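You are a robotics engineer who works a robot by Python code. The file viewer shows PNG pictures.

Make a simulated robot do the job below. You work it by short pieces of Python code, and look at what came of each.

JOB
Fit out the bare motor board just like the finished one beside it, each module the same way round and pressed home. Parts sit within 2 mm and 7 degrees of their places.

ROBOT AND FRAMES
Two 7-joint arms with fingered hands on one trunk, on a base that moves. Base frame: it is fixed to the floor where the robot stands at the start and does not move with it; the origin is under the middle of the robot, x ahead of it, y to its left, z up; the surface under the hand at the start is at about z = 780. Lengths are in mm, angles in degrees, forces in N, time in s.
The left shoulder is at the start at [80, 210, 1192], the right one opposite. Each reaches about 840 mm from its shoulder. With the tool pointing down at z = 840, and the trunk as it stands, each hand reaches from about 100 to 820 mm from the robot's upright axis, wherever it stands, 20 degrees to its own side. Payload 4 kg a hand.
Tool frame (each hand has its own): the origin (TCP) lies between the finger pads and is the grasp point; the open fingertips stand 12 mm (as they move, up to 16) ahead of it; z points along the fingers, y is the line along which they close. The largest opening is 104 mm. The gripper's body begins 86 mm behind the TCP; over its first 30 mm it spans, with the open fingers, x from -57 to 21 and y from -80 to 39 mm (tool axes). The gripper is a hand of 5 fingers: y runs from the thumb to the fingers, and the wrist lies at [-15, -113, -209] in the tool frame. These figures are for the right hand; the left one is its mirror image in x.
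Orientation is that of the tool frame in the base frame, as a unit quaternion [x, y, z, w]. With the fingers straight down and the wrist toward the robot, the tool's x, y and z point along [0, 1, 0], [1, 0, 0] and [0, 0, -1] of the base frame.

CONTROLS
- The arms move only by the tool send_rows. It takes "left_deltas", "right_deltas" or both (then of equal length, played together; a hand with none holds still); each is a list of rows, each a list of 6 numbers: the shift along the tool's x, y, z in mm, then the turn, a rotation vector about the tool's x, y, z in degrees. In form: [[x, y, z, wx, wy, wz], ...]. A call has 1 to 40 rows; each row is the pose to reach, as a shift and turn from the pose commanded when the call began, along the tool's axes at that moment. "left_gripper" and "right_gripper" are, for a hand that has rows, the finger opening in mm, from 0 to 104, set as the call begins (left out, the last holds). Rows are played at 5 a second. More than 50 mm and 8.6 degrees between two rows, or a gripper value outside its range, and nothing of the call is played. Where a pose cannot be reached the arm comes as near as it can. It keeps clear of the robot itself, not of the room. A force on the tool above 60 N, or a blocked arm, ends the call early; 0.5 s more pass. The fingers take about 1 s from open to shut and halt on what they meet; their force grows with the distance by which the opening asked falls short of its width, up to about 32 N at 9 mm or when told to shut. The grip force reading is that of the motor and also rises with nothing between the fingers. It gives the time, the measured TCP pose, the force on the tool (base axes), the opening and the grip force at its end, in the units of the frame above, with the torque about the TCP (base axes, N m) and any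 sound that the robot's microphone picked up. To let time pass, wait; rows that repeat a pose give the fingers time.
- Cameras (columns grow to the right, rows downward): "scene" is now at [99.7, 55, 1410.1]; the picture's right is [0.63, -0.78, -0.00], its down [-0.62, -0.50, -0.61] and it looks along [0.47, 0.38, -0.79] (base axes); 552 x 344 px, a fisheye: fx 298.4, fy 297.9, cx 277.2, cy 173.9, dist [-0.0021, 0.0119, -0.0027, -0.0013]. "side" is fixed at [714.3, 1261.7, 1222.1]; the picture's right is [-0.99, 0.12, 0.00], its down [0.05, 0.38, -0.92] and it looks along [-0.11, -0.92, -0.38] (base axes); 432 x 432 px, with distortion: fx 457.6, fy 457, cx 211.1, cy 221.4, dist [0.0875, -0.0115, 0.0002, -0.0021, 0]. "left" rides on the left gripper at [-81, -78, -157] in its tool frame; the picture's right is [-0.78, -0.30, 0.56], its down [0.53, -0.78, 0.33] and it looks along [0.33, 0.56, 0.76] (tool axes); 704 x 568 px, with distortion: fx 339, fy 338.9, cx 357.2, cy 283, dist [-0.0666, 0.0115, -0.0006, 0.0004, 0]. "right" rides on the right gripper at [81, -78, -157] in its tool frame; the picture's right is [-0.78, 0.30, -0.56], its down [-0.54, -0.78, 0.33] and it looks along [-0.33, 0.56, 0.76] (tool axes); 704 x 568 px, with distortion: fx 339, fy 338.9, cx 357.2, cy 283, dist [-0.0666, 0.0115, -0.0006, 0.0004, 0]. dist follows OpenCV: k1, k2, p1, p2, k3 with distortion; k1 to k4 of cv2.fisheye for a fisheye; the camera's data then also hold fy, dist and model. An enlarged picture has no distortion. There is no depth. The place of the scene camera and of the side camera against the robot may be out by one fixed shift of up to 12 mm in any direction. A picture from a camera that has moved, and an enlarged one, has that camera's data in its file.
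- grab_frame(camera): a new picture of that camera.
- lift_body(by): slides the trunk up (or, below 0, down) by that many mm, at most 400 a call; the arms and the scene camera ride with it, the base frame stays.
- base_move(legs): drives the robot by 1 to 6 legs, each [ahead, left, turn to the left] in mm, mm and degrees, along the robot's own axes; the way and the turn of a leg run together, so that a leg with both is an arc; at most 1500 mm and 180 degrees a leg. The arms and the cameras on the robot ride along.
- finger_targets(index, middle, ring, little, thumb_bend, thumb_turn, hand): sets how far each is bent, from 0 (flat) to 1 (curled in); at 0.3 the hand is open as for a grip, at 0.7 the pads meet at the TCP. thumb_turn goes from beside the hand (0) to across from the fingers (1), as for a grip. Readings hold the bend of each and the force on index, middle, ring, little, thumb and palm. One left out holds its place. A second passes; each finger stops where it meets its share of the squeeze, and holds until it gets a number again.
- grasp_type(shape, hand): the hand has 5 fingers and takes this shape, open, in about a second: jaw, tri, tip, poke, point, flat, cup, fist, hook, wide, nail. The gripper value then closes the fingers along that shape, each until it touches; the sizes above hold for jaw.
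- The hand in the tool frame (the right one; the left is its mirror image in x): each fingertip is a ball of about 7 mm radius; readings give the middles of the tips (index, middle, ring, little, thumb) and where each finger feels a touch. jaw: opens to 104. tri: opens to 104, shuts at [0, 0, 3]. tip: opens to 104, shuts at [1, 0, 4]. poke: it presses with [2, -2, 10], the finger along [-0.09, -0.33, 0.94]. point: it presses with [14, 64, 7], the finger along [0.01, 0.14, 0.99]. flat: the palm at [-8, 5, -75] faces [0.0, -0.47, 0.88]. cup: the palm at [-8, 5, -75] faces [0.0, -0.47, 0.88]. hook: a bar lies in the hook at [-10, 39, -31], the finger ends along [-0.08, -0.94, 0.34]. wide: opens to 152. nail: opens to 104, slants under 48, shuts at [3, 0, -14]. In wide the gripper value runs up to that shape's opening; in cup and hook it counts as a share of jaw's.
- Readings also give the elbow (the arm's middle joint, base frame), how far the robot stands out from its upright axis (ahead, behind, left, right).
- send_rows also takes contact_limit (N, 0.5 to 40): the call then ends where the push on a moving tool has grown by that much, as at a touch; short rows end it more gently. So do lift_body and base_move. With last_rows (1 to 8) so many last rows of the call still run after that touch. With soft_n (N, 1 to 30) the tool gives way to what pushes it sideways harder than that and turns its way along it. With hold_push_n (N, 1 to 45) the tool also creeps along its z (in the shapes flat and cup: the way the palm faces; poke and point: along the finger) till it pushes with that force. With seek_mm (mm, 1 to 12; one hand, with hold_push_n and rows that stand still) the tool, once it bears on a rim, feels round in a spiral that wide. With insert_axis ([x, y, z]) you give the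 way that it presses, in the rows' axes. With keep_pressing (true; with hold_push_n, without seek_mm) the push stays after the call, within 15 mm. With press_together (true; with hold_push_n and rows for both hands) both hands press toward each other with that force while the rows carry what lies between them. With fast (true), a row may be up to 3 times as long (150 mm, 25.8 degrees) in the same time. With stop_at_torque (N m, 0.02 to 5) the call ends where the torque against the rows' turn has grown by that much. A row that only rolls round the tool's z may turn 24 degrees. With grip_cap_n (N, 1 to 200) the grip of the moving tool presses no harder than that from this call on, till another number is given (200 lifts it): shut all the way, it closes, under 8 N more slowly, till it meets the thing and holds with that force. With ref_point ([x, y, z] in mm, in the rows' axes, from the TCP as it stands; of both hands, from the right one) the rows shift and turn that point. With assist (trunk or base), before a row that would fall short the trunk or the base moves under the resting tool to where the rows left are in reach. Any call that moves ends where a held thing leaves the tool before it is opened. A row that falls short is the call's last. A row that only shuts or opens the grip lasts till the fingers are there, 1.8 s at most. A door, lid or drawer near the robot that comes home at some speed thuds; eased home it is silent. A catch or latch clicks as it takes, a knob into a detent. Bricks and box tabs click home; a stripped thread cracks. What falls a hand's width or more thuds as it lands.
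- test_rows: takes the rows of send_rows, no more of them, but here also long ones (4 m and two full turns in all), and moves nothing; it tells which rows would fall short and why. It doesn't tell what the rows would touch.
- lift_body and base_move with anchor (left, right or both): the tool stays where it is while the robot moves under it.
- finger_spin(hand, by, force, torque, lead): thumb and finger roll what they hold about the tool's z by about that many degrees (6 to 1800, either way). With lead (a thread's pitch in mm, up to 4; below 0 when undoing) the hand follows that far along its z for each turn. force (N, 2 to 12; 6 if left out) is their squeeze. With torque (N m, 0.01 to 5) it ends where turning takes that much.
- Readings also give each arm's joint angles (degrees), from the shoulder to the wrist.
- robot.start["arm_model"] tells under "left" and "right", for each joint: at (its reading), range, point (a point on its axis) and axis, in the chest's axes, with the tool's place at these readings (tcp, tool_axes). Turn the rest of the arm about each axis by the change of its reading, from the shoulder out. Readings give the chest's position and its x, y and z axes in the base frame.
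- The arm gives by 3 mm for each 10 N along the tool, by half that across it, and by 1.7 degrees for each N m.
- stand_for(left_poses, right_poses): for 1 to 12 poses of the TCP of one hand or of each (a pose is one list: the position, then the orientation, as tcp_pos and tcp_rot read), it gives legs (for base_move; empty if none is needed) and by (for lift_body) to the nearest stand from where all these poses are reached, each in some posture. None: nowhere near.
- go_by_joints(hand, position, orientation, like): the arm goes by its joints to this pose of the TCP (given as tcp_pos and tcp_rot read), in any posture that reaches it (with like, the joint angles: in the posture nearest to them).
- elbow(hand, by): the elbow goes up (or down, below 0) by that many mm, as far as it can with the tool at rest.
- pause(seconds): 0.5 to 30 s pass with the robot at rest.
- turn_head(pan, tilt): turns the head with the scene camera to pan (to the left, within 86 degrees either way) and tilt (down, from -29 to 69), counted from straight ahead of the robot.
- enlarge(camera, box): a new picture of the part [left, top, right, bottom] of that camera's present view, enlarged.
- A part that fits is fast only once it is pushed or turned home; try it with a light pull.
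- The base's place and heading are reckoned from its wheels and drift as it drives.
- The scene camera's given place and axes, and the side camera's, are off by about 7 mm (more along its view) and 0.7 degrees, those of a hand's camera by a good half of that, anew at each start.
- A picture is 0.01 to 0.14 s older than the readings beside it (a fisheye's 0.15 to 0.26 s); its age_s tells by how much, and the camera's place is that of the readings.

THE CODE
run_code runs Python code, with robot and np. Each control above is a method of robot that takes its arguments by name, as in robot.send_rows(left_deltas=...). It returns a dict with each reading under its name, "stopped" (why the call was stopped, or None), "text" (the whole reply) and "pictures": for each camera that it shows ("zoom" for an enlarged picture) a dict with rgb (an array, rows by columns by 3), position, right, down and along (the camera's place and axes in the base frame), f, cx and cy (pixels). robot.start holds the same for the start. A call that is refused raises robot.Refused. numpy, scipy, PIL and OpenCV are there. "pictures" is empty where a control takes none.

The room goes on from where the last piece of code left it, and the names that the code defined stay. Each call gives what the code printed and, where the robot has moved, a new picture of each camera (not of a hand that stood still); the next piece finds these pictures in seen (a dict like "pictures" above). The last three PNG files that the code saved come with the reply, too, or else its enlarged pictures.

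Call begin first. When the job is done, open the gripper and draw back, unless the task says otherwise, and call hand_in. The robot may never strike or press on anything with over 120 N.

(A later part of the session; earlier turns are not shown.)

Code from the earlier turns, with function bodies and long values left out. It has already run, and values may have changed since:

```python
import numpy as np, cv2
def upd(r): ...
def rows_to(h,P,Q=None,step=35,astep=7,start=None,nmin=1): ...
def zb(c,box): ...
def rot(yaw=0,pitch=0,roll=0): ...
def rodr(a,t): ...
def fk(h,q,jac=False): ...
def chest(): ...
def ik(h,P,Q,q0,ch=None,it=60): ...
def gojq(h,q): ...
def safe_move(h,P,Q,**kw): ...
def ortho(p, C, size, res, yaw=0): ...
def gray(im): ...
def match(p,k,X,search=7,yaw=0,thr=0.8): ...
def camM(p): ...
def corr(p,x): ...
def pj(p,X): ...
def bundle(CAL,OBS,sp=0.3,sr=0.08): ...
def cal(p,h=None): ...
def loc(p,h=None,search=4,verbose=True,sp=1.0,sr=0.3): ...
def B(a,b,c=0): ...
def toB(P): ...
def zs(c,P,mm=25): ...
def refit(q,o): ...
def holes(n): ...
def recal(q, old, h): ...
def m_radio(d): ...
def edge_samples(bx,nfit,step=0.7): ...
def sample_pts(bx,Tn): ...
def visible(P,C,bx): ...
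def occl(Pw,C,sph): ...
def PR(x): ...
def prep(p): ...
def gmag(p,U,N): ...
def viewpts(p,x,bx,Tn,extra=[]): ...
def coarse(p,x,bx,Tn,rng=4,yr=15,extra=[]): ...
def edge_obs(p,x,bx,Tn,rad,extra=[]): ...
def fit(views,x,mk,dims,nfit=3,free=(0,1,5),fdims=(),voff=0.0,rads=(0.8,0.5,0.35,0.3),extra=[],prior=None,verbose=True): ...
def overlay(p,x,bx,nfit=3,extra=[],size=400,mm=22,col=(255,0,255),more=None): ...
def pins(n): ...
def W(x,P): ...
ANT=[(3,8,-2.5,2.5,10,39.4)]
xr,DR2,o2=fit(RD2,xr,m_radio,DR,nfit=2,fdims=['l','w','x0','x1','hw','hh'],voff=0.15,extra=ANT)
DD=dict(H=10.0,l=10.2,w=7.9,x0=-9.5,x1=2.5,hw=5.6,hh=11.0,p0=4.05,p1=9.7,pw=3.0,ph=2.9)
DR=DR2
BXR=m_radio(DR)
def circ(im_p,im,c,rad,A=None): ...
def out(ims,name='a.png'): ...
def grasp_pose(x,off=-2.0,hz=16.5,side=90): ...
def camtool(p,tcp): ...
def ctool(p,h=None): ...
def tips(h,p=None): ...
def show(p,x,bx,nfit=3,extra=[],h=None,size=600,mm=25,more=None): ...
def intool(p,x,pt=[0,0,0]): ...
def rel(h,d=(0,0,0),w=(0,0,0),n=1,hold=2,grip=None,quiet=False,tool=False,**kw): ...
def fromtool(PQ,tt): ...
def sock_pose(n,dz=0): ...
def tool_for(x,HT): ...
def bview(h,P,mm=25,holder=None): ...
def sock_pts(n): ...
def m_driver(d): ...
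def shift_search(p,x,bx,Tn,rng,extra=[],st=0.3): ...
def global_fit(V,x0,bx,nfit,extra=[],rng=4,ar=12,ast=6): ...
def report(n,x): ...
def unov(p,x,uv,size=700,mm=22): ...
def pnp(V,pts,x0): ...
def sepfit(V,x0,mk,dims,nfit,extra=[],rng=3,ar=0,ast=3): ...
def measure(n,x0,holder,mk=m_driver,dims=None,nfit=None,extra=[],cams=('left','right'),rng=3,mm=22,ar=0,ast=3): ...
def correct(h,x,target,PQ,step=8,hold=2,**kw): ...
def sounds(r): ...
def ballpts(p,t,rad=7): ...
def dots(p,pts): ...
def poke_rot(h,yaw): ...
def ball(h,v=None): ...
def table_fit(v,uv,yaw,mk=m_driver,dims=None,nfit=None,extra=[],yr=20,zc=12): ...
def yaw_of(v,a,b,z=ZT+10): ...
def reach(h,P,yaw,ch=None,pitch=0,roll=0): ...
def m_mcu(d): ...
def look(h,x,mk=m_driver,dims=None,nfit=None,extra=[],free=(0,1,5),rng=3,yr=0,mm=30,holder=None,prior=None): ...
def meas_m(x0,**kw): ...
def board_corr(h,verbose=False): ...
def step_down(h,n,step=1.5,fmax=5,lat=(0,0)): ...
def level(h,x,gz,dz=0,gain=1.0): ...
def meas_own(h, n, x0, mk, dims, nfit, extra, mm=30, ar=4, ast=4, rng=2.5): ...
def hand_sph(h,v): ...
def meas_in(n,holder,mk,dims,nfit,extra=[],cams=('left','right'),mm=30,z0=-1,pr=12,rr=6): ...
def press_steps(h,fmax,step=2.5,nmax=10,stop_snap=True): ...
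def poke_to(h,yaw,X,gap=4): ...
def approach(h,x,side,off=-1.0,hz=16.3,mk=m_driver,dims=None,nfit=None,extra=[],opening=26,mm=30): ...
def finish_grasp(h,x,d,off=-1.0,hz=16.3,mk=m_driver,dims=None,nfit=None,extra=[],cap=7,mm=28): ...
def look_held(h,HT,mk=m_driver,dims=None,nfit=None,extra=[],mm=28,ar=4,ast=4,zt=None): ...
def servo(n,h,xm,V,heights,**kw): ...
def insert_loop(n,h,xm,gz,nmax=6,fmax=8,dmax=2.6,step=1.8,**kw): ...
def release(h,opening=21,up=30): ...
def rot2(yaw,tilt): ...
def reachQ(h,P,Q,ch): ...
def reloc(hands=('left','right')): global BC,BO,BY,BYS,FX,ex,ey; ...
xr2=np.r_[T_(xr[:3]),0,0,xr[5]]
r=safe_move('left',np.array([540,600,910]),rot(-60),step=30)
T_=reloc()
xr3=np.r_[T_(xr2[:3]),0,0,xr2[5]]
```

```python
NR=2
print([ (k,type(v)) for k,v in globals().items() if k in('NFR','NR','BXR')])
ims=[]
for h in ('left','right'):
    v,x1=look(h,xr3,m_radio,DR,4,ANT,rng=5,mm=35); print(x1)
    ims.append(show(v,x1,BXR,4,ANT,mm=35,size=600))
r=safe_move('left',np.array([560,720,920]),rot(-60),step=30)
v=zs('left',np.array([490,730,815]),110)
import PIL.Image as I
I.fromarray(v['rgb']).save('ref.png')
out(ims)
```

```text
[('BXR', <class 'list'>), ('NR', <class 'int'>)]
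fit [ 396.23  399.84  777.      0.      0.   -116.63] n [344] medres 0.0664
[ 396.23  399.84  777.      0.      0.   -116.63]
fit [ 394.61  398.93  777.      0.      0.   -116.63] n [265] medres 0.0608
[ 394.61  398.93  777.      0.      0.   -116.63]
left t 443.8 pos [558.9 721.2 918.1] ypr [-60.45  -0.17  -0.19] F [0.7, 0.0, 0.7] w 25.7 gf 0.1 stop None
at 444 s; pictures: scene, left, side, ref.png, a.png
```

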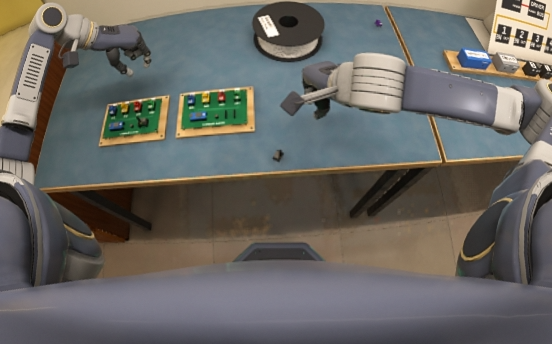

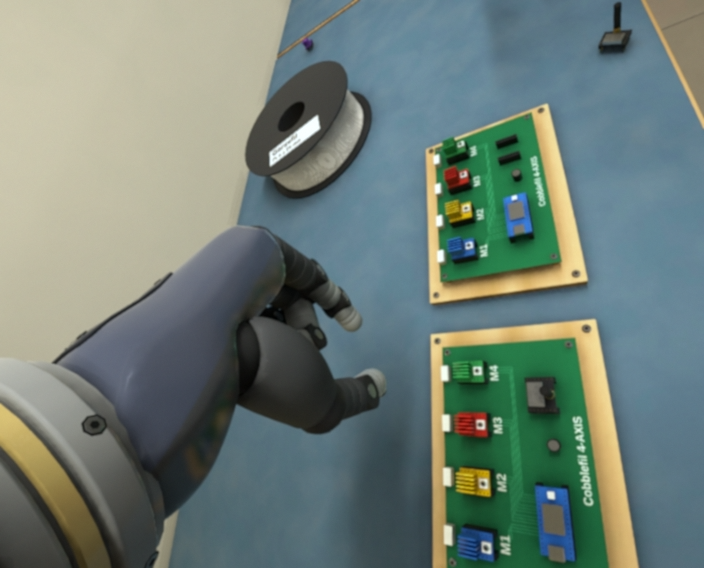

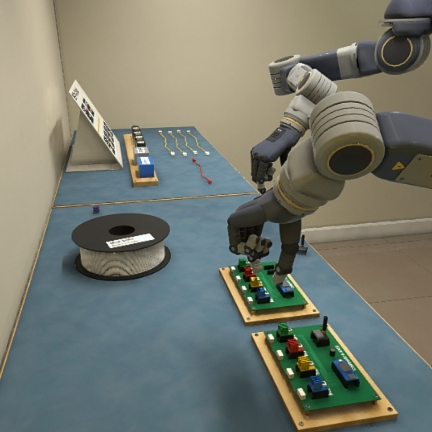

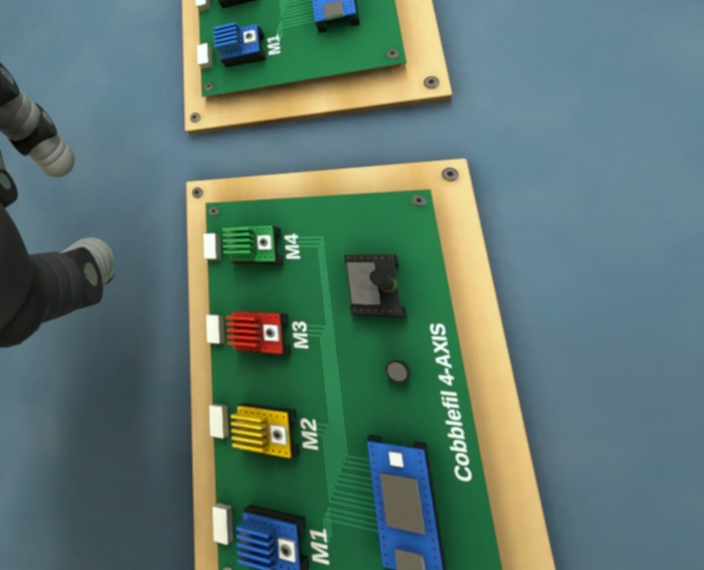

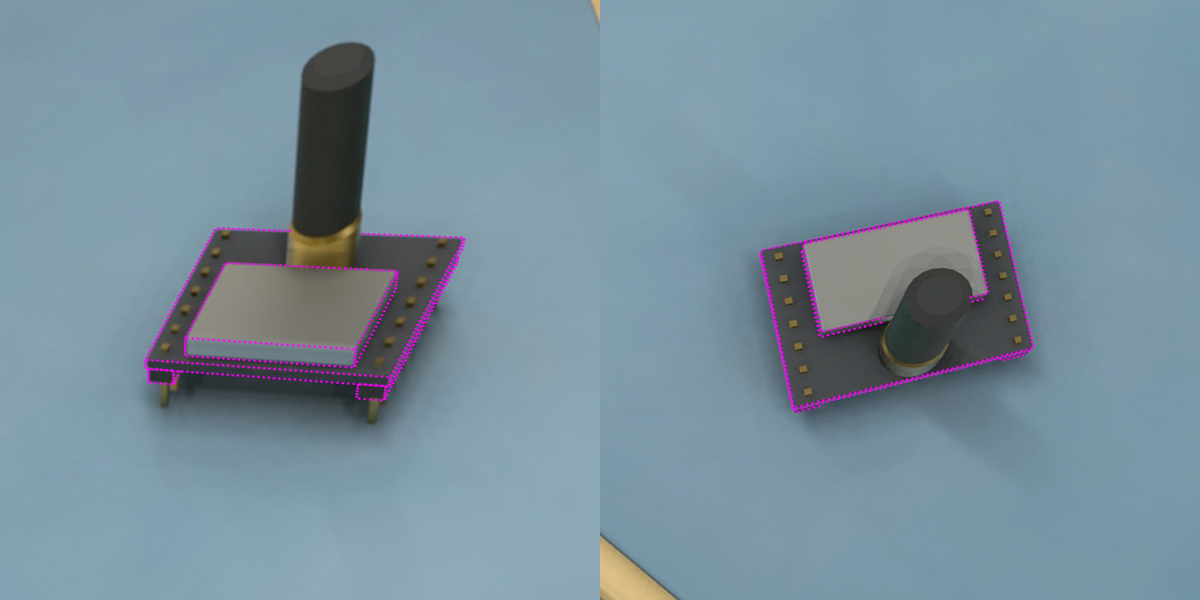

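```python
r=safe_move('right',np.array([480,230,905]),rot(50),step=30)
xr4=np.array([395.8,399.5,777.3,0,0,-116.63])
Pg,Qg=grasp_pose(xr4,0,12.0,90)
r=safe_move('left',np.array([470,560,930]),rot(-45),step=30,grip=38)
r=safe_move('left',Pg+[0,0,90],Qg,step=30); print(r['left_joint angles'],r['left_elbow'])
v,x,d=approach('left',xr4,90,off=0,hz=12.0,mk=m_radio,dims=DR,nfit=4,extra=ANT,opening=38,mm=36)
```

```text
right t 445.6 pos [477.6 231.4 903.8] ypr [49.87  0.23 -0.28] F [1.0, -0.6, 0.6] w 23.0 gf 0.0 stop None
left t 447.6 pos [468.1 559.5 928.8] ypr [-45.08   0.03   0.36] F [-0.5, -0.2, -0.2] w 36.3 gf 0.2 stop None
left t 449.5 pos [394.9 400.1 883.3] ypr [-26.82   0.06   0.1 ] F [0.2, 0.0, 0.4] w 36.4 gf 0.0 stop None
[34.0, 39.0, -89.7, 122.9, 16.3, -89.6, 44.4] [251.6, 728.3, 953.1]
left t 451.0 pos [395.2 397.4 837.1] ypr [-26.66   0.04  -0.16] F [0.8, 0.2, 0.3] w 36.4 gf 0.0 stop None
left t 452.0 pos [396.6 400.7 813.9] ypr [-26.66   0.04  -0.16] F [-0.3, 0.7, -0.3] w 36.4 gf 0.1 stop None
[45.3, 34.6, -105.4, 115.8, 8.2, -76.0, 45.1]
fit [ 395.63  400.34  777.27    0.      0.   -116.61] n [254] medres 0.036000000000000004
d [-0.19 -1.08 21.81] dyaw 0.1500530123217345
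left t 453.0 pos [397.6 401.  802.5] ypr [-26.66   0.04  -0.16] F [-0.4, 0.0, 0.3] w 36.4 gf 0.0 stop None
fit [ 395.18  401.6   778.24    0.      0.   -116.61] n [261] medres 0.0376
d [-0.62 -1.01 10.01]
at 453 s; pictures: scene, right, left, side, a.png
```

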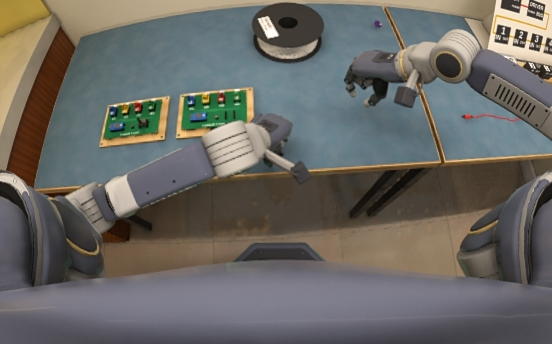

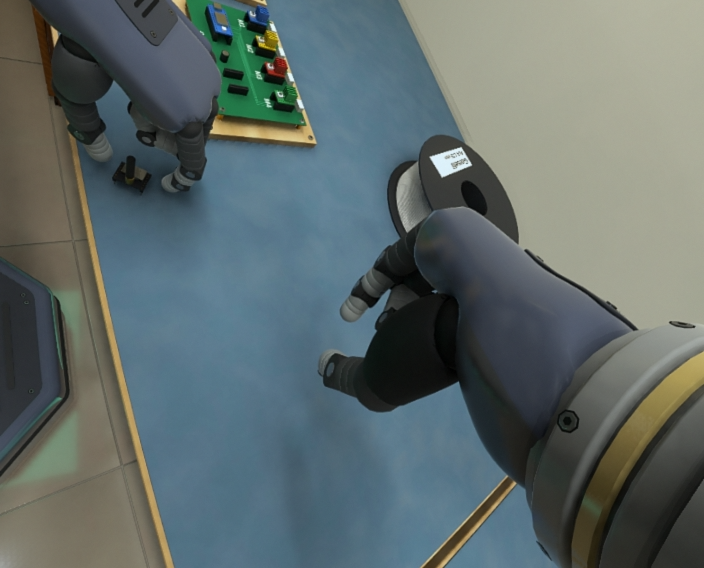

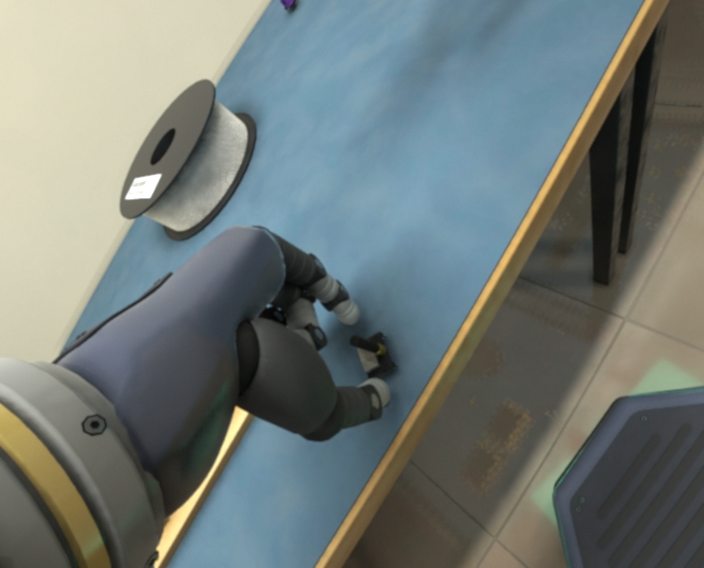

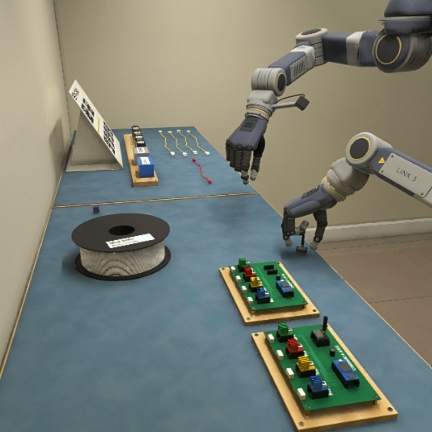

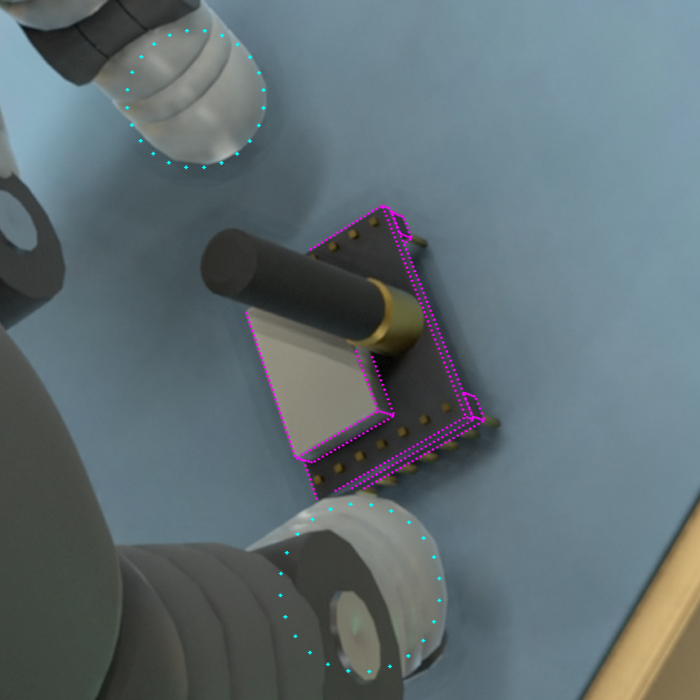

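```python
HT=finish_grasp('left',x,d,off=0,hz=12.0,mk=m_radio,dims=DR,nfit=4,extra=ANT,cap=6,mm=34)
```

```text
left t 454.6 pos [396.5 400.9 794.7] ypr [-26.66   0.04  -0.16] F [-0.6, 0.2, 0.5] w 36.4 gf 0.1 stop None
fit [ 395.92  401.48  778.58    0.      0.   -116.48] n [272] medres 0.0488
d [-0.05 -0.31  0.53]
left t 456.9 pos [396.4 401.  795. ] ypr [-26.66   0.04  -0.16] F [0.1, -0.1, 1.0] w 16.9 gf 6.2 stop None
[5.7, 0.0, 0.0, 0.0, 6.0, 0.0] [[-0.1, 14.7, 4.1], [9.0, -3.2, -57.8], [25.1, -5.9, -64.0], [36.4, -6.6, -70.0], [0.0, -18.8, 3.4]] [[0.4, 9.6, 4.8], None, None, None, [0.0, -13.1, 3.5]] [-0.02, -0.21, 0.56]
fit [ 396.8   401.27  778.84    2.13    0.51 -117.92] n [196] medres 0.044000000000000004
in tool [ 0.21  0.29 16.14] turned [-2.15  0.49  1.46]
tips in module [[ -0.2   14.81  11.54]
 [  0.53 -18.63  13.38]]
at 457 s; pictures: scene, left, side, a.png
```

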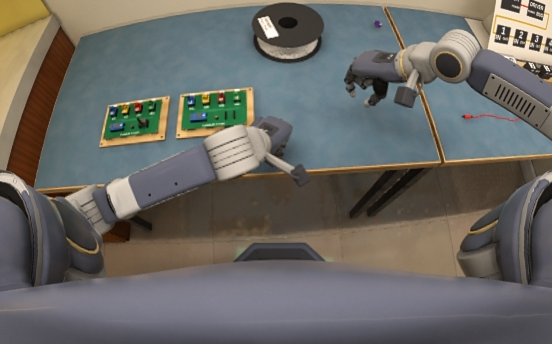

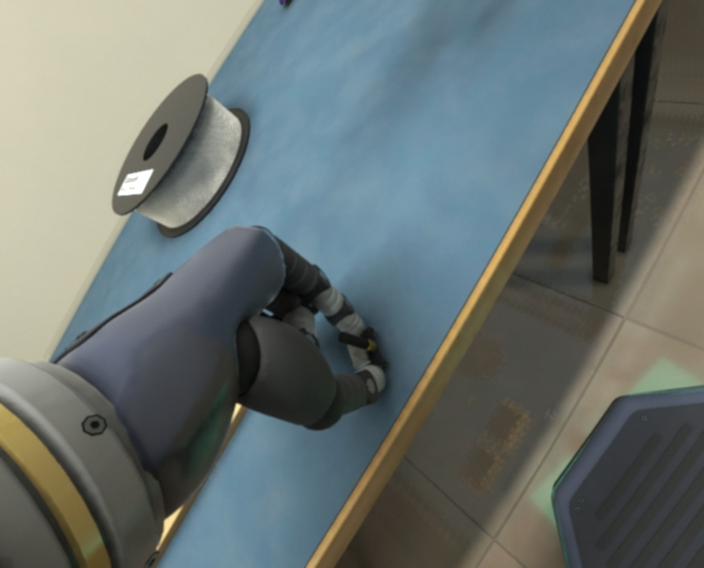

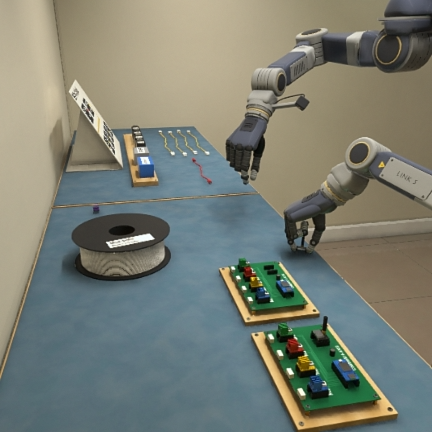

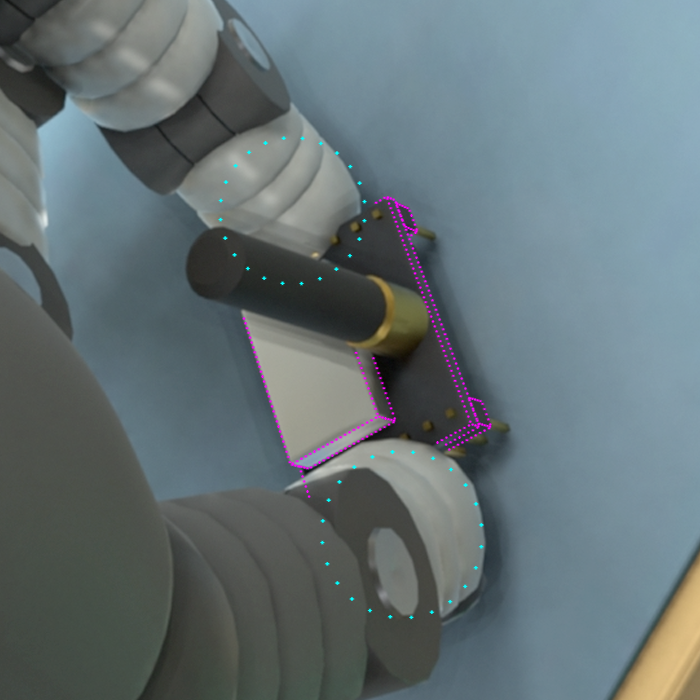

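```python
ims=[]
for c in ('right','side'):
    v=zs(c,np.array([396,400,795]),35)
    ims.append(cv2.resize(v['rgb'],(700,700),interpolation=cv2.INTER_CUBIC))
out(ims)
```

```text
at 457 s; pictures: a.png
```

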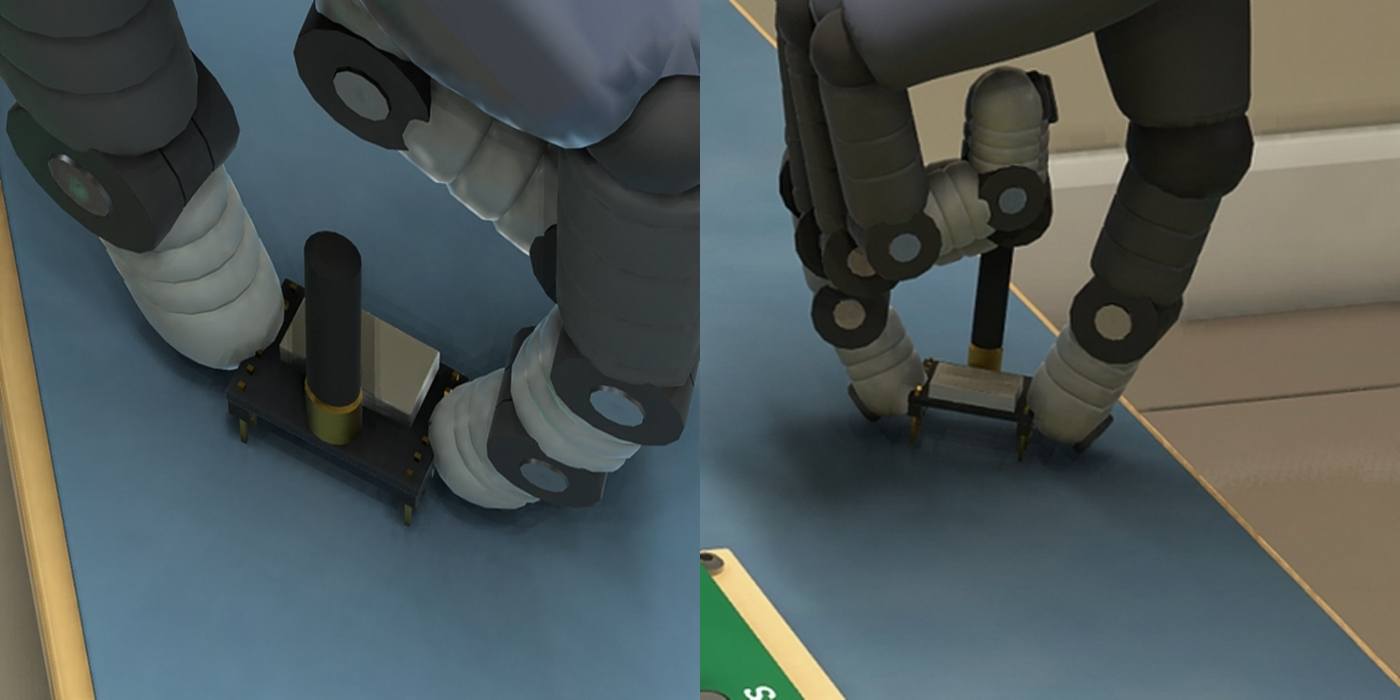

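```python
r=rel('left',hold=4,grip=32); print(sounds(r))
r=rel('left',[0,0,2.7],hold=3)
x=np.array([396.8,401.3,778.6,0,0,-117.5])
v,x=look('left',x,m_radio,DR,4,ANT,rng=3,mm=34,free=(0,1,2,5)); d=intool(v,x,[0,0,14.7])[0]-[0,-0.3,3.6]; print('d',d)
r=rel('left',hold=4,grip=0,grip_cap_n=5.5); h='left'; print(r[h+'_finger forces'],r[h+'_fingertips'],r.get(h+'_touch'),r[h+'_mean force'])
HT=intool(v,x)
v,x,HT=look_held(h,HT,m_radio,DR,4,ANT,mm=34)
t,M=PR(x); print('tips in module',(tips(h,v)[[0,4]]-t)@M)
ims=[show(v,x,BXR,4,ANT,h=h,mm=34,size=600)]
for c in ('right','side'):
    v=zs(c,np.array([396,400,795]),35)
    ims.append(cv2.resize(v['rgb'],(600,600),interpolation=cv2.INTER_CUBIC))
out(ims)
```

```text
left t 458.9 pos [396.5 401.  794.7] ypr [-26.66   0.04  -0.16] F [-0.4, 0.7, 0.1] w 30.3 gf 0.0 stop None
[]
left t 459.8 pos [395.5 399.7 797.1] ypr [-26.66   0.04  -0.16] F [-0.3, 0.5, -0.1] w 30.3 gf 0.1 stop None
fit [ 394.97  400.71  778.67    0.      0.   -117.46] n [274] medres 0.0464
d [0.62 1.24 1.05]
left t 461.7 pos [396.4 400.5 799.4] ypr [-26.66  -0.14  -0.45] F [-0.2, 0.0, 5.9] w 14.0 gf 5.2 stop None
[6.5, 0.1, 0.0, 0.2, 4.0, 0.1] [[-0.9, 11.2, 3.6], [7.7, -2.6, -56.4], [24.7, -5.8, -63.3], [35.6, -7.3, -68.2], [0.1, -14.1, 3.1]] [[0.5, 10.5, 10.0], None, None, None, [-0.4, -10.4, 6.3]] [0.15, 0.11, 2.88]
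fit [ 394.18  402.01  780.17    0.42   -2.12 -117.41] n [135] medres 0.0496
in tool [-0.83 -1.11 19.34] turned [-0.18 -2.14 -0.07]
tips in module [[  0.41  12.34  15.71]
 [ -0.16 -12.97  16.28]]
at 462 s; pictures: scene, left, side, a.png
```

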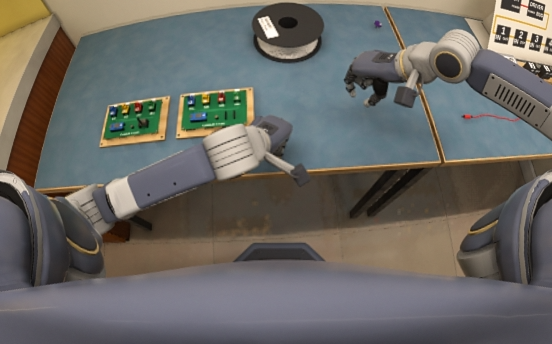

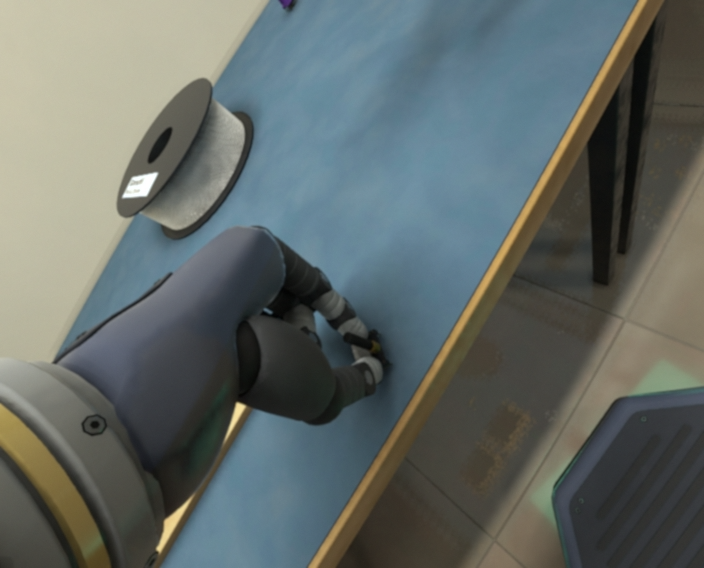

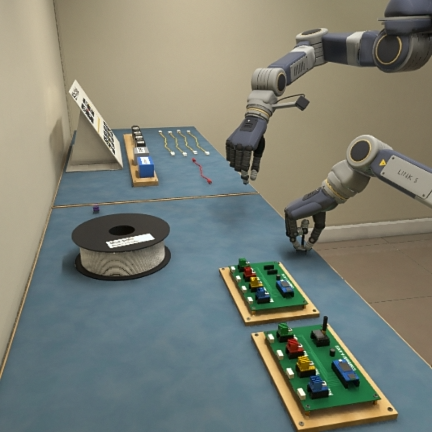

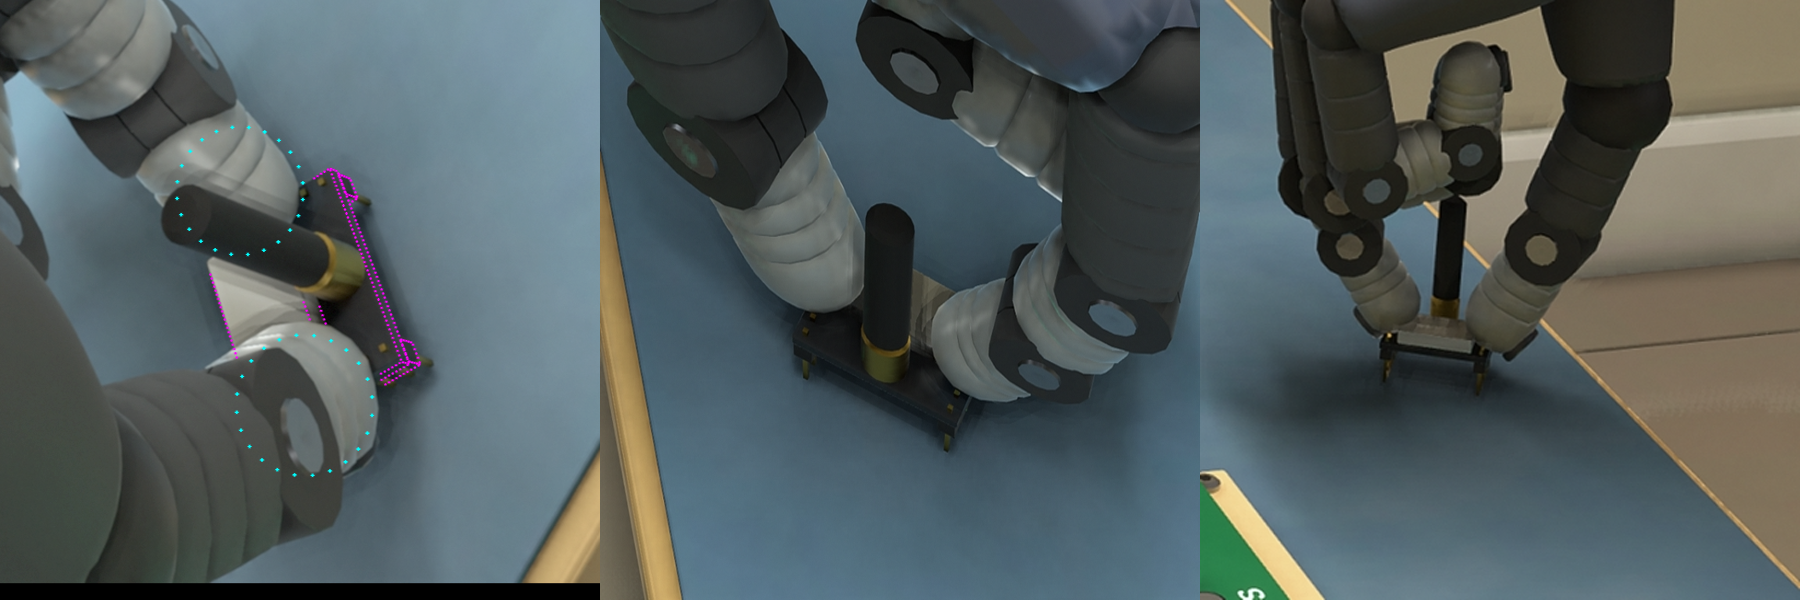

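```python
r=rel('left',[0,0,2.0],n=2,hold=4,grip=32); print(sounds(r))
x=np.array([395.0,400.7,778.6,0,0,-117.5])
v,x=look('left',x,m_radio,DR,4,ANT,rng=4,yr=6,mm=34,free=(0,1,2,5)); d=intool(v,x,[0,0,13.5])[0]-[0,-0.3,3.6]; print('d',d)
out([show(v,x,BXR,4,ANT,h='left',mm=34,size=600)])
```

```text
left t 464.8 pos [396.8 400.7 796.1] ypr [-26.56   0.04  -0.16] F [0.6, -0.3, -0.1] w 36.4 gf 0.0 stop None
[]
fit [ 393.64  400.88  778.66    0.      0.   -117.36] n [250] medres 0.0504
d [-0.38 -0.96  2.51]
at 465 s; pictures: scene, left, side, a.png
```

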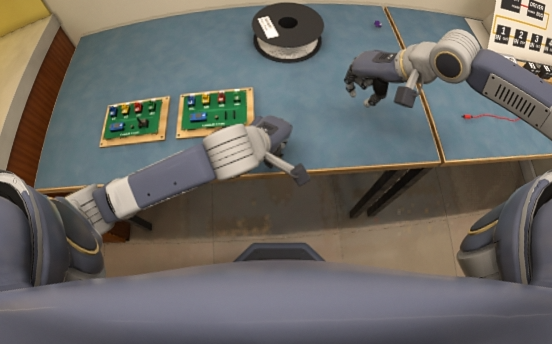

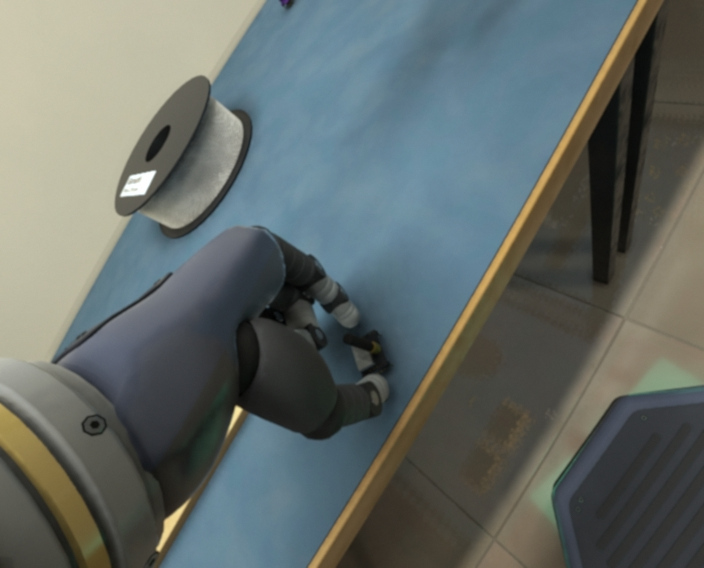

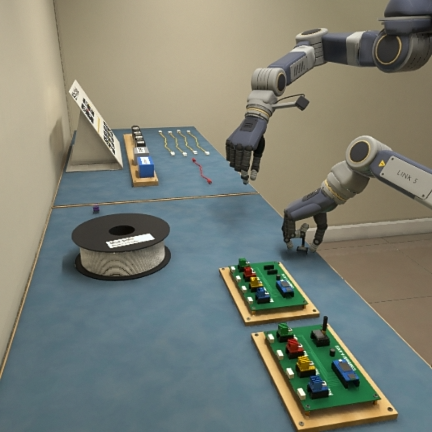

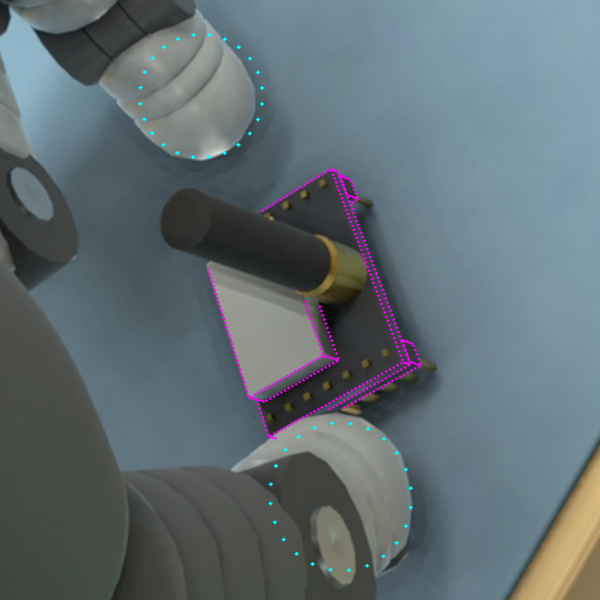

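```python
h='left'
for it in range(5):
    r=rel(h,d*np.array([.8,.8,.9]),tool=True,hold=3,quiet=True)
    v,x=look(h,x,m_radio,DR,4,ANT,rng=3,mm=34,free=(0,1,2,5)); d=intool(v,x,[0,0,13.5])[0]-[0,-0.3,3.6]; print('d',d)
    if abs(d[2])<0.35 and np.abs(d[:2]).max()<0.9: break
r=rel('left',hold=5,grip=0,grip_cap_n=5.5); print(r[h+'_finger forces'],r[h+'_fingertips'],r.get(h+'_touch'),r[h+'_mean force'])
HT=intool(v,x)
v,x,HT=look_held(h,HT,m_radio,DR,4,ANT,mm=34)
t,M=PR(x); print('tips in module',(tips(h,v)[[0,4]]-t)@M)
ims=[show(v,x,BXR,4,ANT,h=h,mm=34,size=600)]
for c in ('right','side'):
    v=zs(c,np.array([396,400,795]),35)
    ims.append(cv2.resize(v['rgb'],(600,600),interpolation=cv2.INTER_CUBIC))
out(ims)
```

```text
fit [ 394.16  401.42  777.94    0.      0.   -117.04] n [266] medres 0.0472
d [-0.4   0.13  0.92]
fit [ 393.88  402.36  777.35    0.      0.   -116.97] n [268] medres 0.0464
d [0.25 0.04 0.54]
fit [ 394.56  401.5   778.52    0.      0.   -117.06] n [270] medres 0.044800000000000006
d [ 0.43  0.26 -0.33]
left t 469.4 pos [394.3 401.9 794.9] ypr [-26.56   0.04  -0.16] F [0.4, -1.1, 1.9] w 20.3 gf 5.1 stop None
[4.7, 0.0, 0.1, 0.1, 4.4, 0.0] [[-0.3, 16.1, 4.4], [8.2, -4.2, -55.4], [24.5, -7.3, -63.4], [36.1, -7.6, -67.6], [0.0, -17.5, 2.4]] [[0.3, 11.0, 5.5], None, None, None, [0.4, -11.6, 5.2]] [0.25, -0.18, 0.94]
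fit [ 394.32  400.83  779.28   -0.39   -0.04 -117.25] n [184] medres 0.0392
in tool [ 0.04  0.15 16.77] turned [ 0.38 -0.08  0.16]
tips in module [[  0.11  15.84  12.52]
 [  0.26 -17.78  14.2 ]]
at 469 s; pictures: scene, left, side, a.png
```

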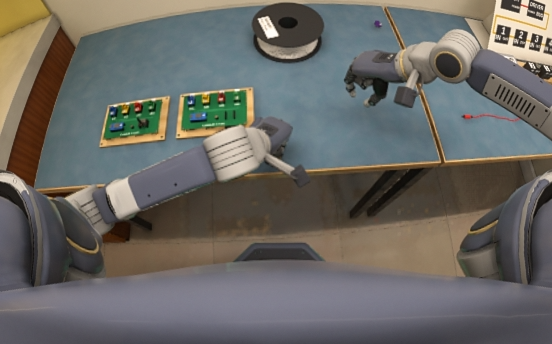

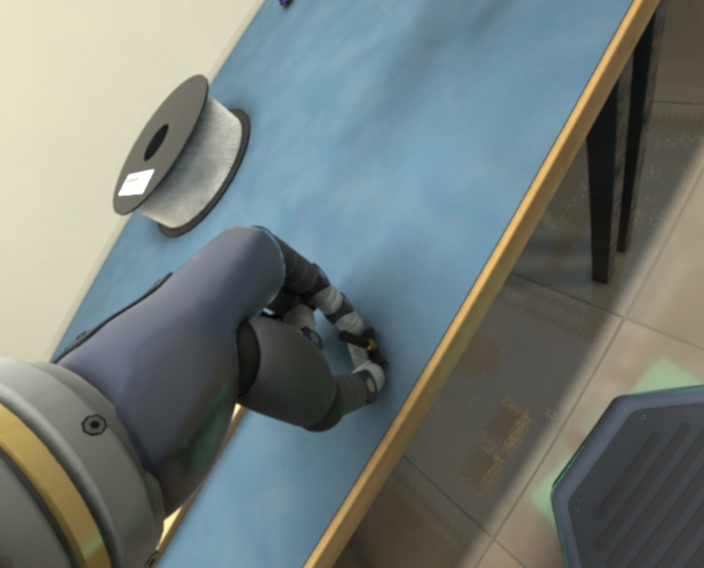

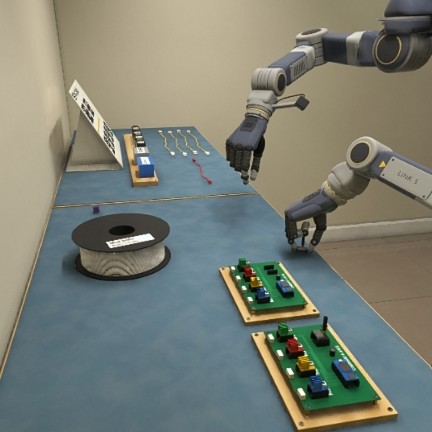

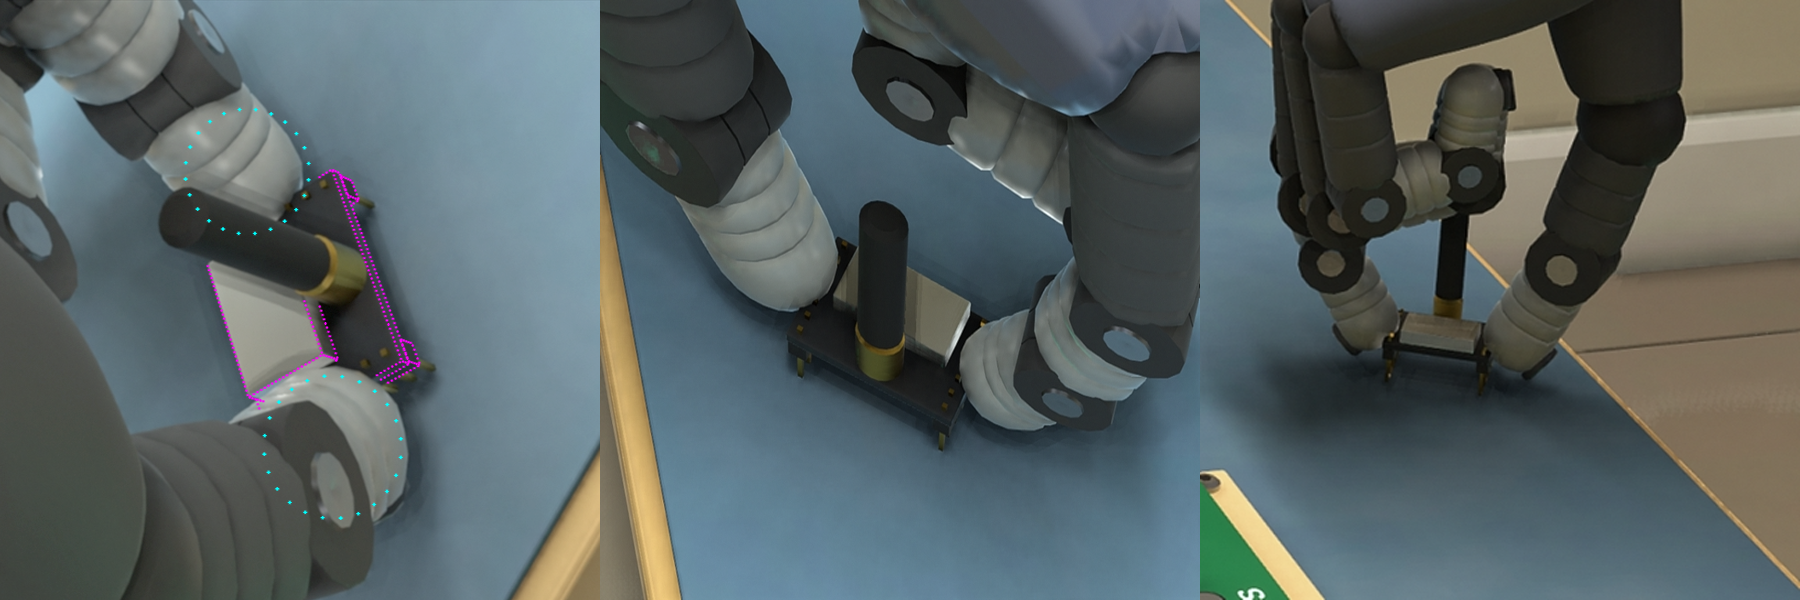

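```python
r=rel(h,[0,0,4.0],n=4,hold=3)
for i in range(3):
    print(r[h+'_finger forces'],r[h+'_fingertips'][0],r[h+'_fingertips'][4],r.get(h+'_touch'),r[h+'_mean force'],sounds(r))
    v,x,H2=look_held(h,HT,m_radio,DR,4,ANT,mm=34)
    r=upd(robot.pause(seconds=4))
ims=[show(v,x,BXR,4,ANT,h=h,mm=34,size=600)]
for c in ('right','side'):
    v=zs(c,np.array([396,400,795]),35)
    ims.append(cv2.resize(v['rgb'],(600,600),interpolation=cv2.INTER_CUBIC))
out(ims)
```

```text
left t 471.1 pos [395.1 400.9 799.2] ypr [-26.56   0.04  -0.16] F [-0.2, 0.1, 1.2] w 16.0 gf 5.6 stop None
[1.8, 0.0, 0.0, 0.1, 1.9, 0.0] [-1.1, 10.2, 3.0] [-1.3, -10.8, 1.9] [[2.9, 10.3, 9.0], None, None, None, [0.7, -10.9, 7.0]] [-0.07, -0.43, 0.72] []
fit [ 391.67  399.95  782.13   -3.99   -3.79 -114.92] n [130] medres 0.0424
in tool [-2.42 -2.8  16.77] turned [ 3.57 -3.73 -2.26]
[1.6, 0.1, 0.0, 0.1, 1.9, 0.0] [-1.1, 10.2, 3.0] [-1.3, -10.8, 1.9] [[2.8, 9.7, 8.9], None, None, None, [1.8, -11.0, 7.0]] [-0.1, -0.11, 0.6] []
fit [ 391.68  399.95  782.15   -4.17   -3.79 -114.73] n [125] medres 0.0496
in tool [-2.43 -2.81 16.77] turned [ 3.75 -3.75 -2.45]
[1.8, 0.0, 0.0, 0.0, 2.0, 0.0] [-1.1, 10.2, 3.0] [-1.3, -10.8, 1.9] [[3.0, 10.1, 9.0], None, None, None, [2.1, -11.6, 6.3]] [-0.23, -0.05, 0.8] []
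fit [ 391.36  400.29  782.15   -9.18   -3.24 -112.27] n [126] medres 0.0488
in tool [-2.37 -3.21 16.76] turned [ 8.68 -3.42 -4.78]
at 483 s; pictures: scene, left, side, a.png
```

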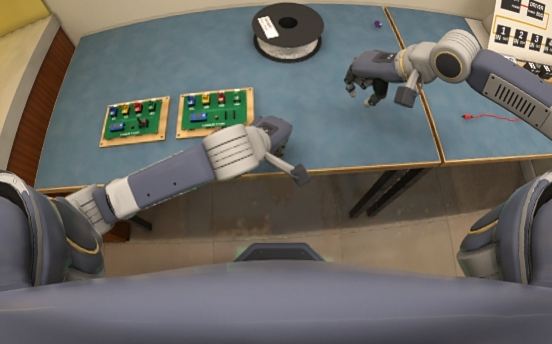

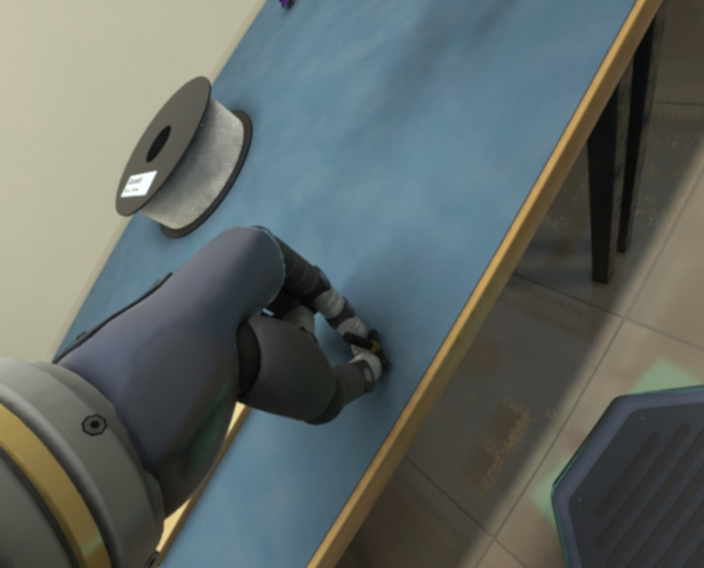

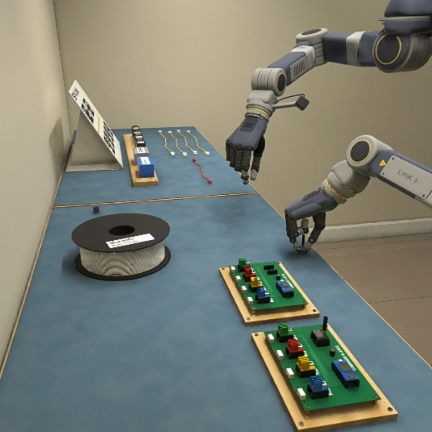

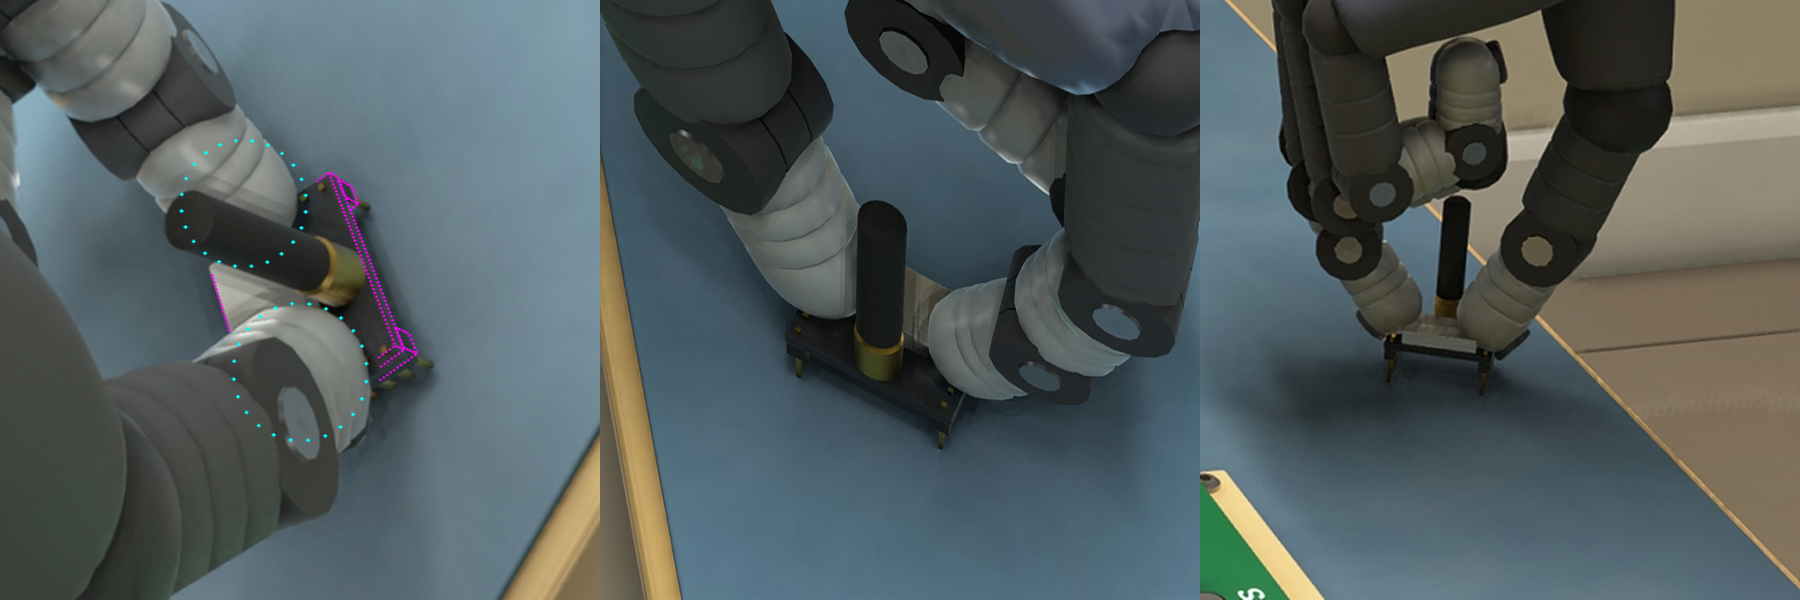

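```python
r=rel('left',[0,0,1.5],n=2,hold=4,grip=32); print(sounds(r))
x=np.array([394.4,401.3,778.6,0,0,-117.2])
v,x=look('left',x,m_radio,DR,4,ANT,rng=4,yr=6,mm=34,free=(0,1,2,5)); d=intool(v,x,[0,0,11.7])[0]-[0,-0.3,3.6]; print('d',d)
for it in range(6):
    r=rel(h,d*np.array([.8,.8,.9]),tool=True,n=2,hold=3,quiet=True); print(r['left_mean force'],r['left_width'])
    v,x=look(h,x,m_radio,DR,4,ANT,rng=3,mm=34,free=(0,1,2,5)); d=intool(v,x,[0,0,11.7])[0]-[0,-0.3,3.6]; print('d',d)
    if abs(d[2])<0.4 and abs(d[0])<0.6 and abs(d[1])<0.9: break
r=rel('left',hold=5,grip=0,grip_cap_n=6); print(r[h+'_finger forces'],r[h+'_fingertips'],r.get(h+'_touch'),r[h+'_mean force'])
HT=intool(v,x)
v,x,HT=look_held(h,HT,m_radio,DR,4,ANT,mm=34)
t,M=PR(x); print('tips in module',(tips(h,v)[[0,4]]-t)@M)
ims=[show(v,x,BXR,4,ANT,h=h,mm=34,size=600)]
for c in ('right','side'):
    v=zs(c,np.array([396,400,795]),35)
    ims.append(cv2.resize(v['rgb'],(600,600),interpolation=cv2.INTER_CUBIC))
out(ims)
```

```text
left t 485.1 pos [393.1 401.4 799.6] ypr [-26.56   0.04  -0.16] F [0.7, 0.6, 0.4] w 33.6 gf 0.0 stop None
[]
fit [ 395.25  401.64  778.73    0.      0.   -116.34] n [272] medres 0.0472
d [0.69 1.34 6.51]
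[-0.21, 0.16, -0.13] 33.6
fit [ 394.15  400.99  777.58    0.      0.   -116.53] n [274] medres 0.048
d [ 0.79 -0.6   1.43]
[-0.26, -0.01, -0.03] 33.6
fit [ 394.47  401.14  777.65    0.      0.   -116.39] n [276] medres 0.045599999999999995
d [-0.69  0.32  0.46]
[-0.22, 0.2, 0.65] 33.8
fit [ 394.06  401.66  778.11    0.      0.   -116.43] n [272] medres 0.048
d [-0.14 -0.68 -0.84]
[-0.32, -0.01, 0.48] 31.5
fit [ 396.27  399.75  778.62    0.      0.   -116.77] n [270] medres 0.044000000000000004
d [-0.84  2.28 -1.26]
[-0.03, -0.04, 0.37] 32.7
fit [ 397.06  399.05  778.52    0.      0.   -116.85] n [268] medres 0.044800000000000006
d [-0.12  1.06  0.89]
[0.2, -0.02, 0.06] 32.7
fit [ 396.67  399.33  776.62    0.      0.   -116.79] n [274] medres 0.0464
d [ 1.1  -0.31 -0.16]
left t 493.8 pos [398.3 397.2 793. ] ypr [-26.56   0.04  -0.16] F [-0.7, -0.4, 0.4] w 16.1 gf 5.6 stop None
[5.8, 0.0, 0.0, 0.0, 5.9, 0.0] [[0.4, 14.9, 3.7], [8.1, -3.5, -58.3], [25.4, -7.3, -63.5], [36.2, -6.9, -69.4], [0.1, -19.0, 2.9]] [[0.1, 9.5, 3.9], None, None, None, [0.0, -12.2, 3.4]] [0.07, -0.13, 0.22]
fit [ 397.19  398.78  776.83    0.73   -0.13 -117.29] n [197] medres 0.044000000000000004
in tool [ 0.88  0.04 15.14] turned [-0.72 -0.14  0.49]
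tips in module [[  0.25  14.98  11.29]
 [  1.05 -18.9   12.44]]
at 494 s; pictures: scene, left, side, a.png
```

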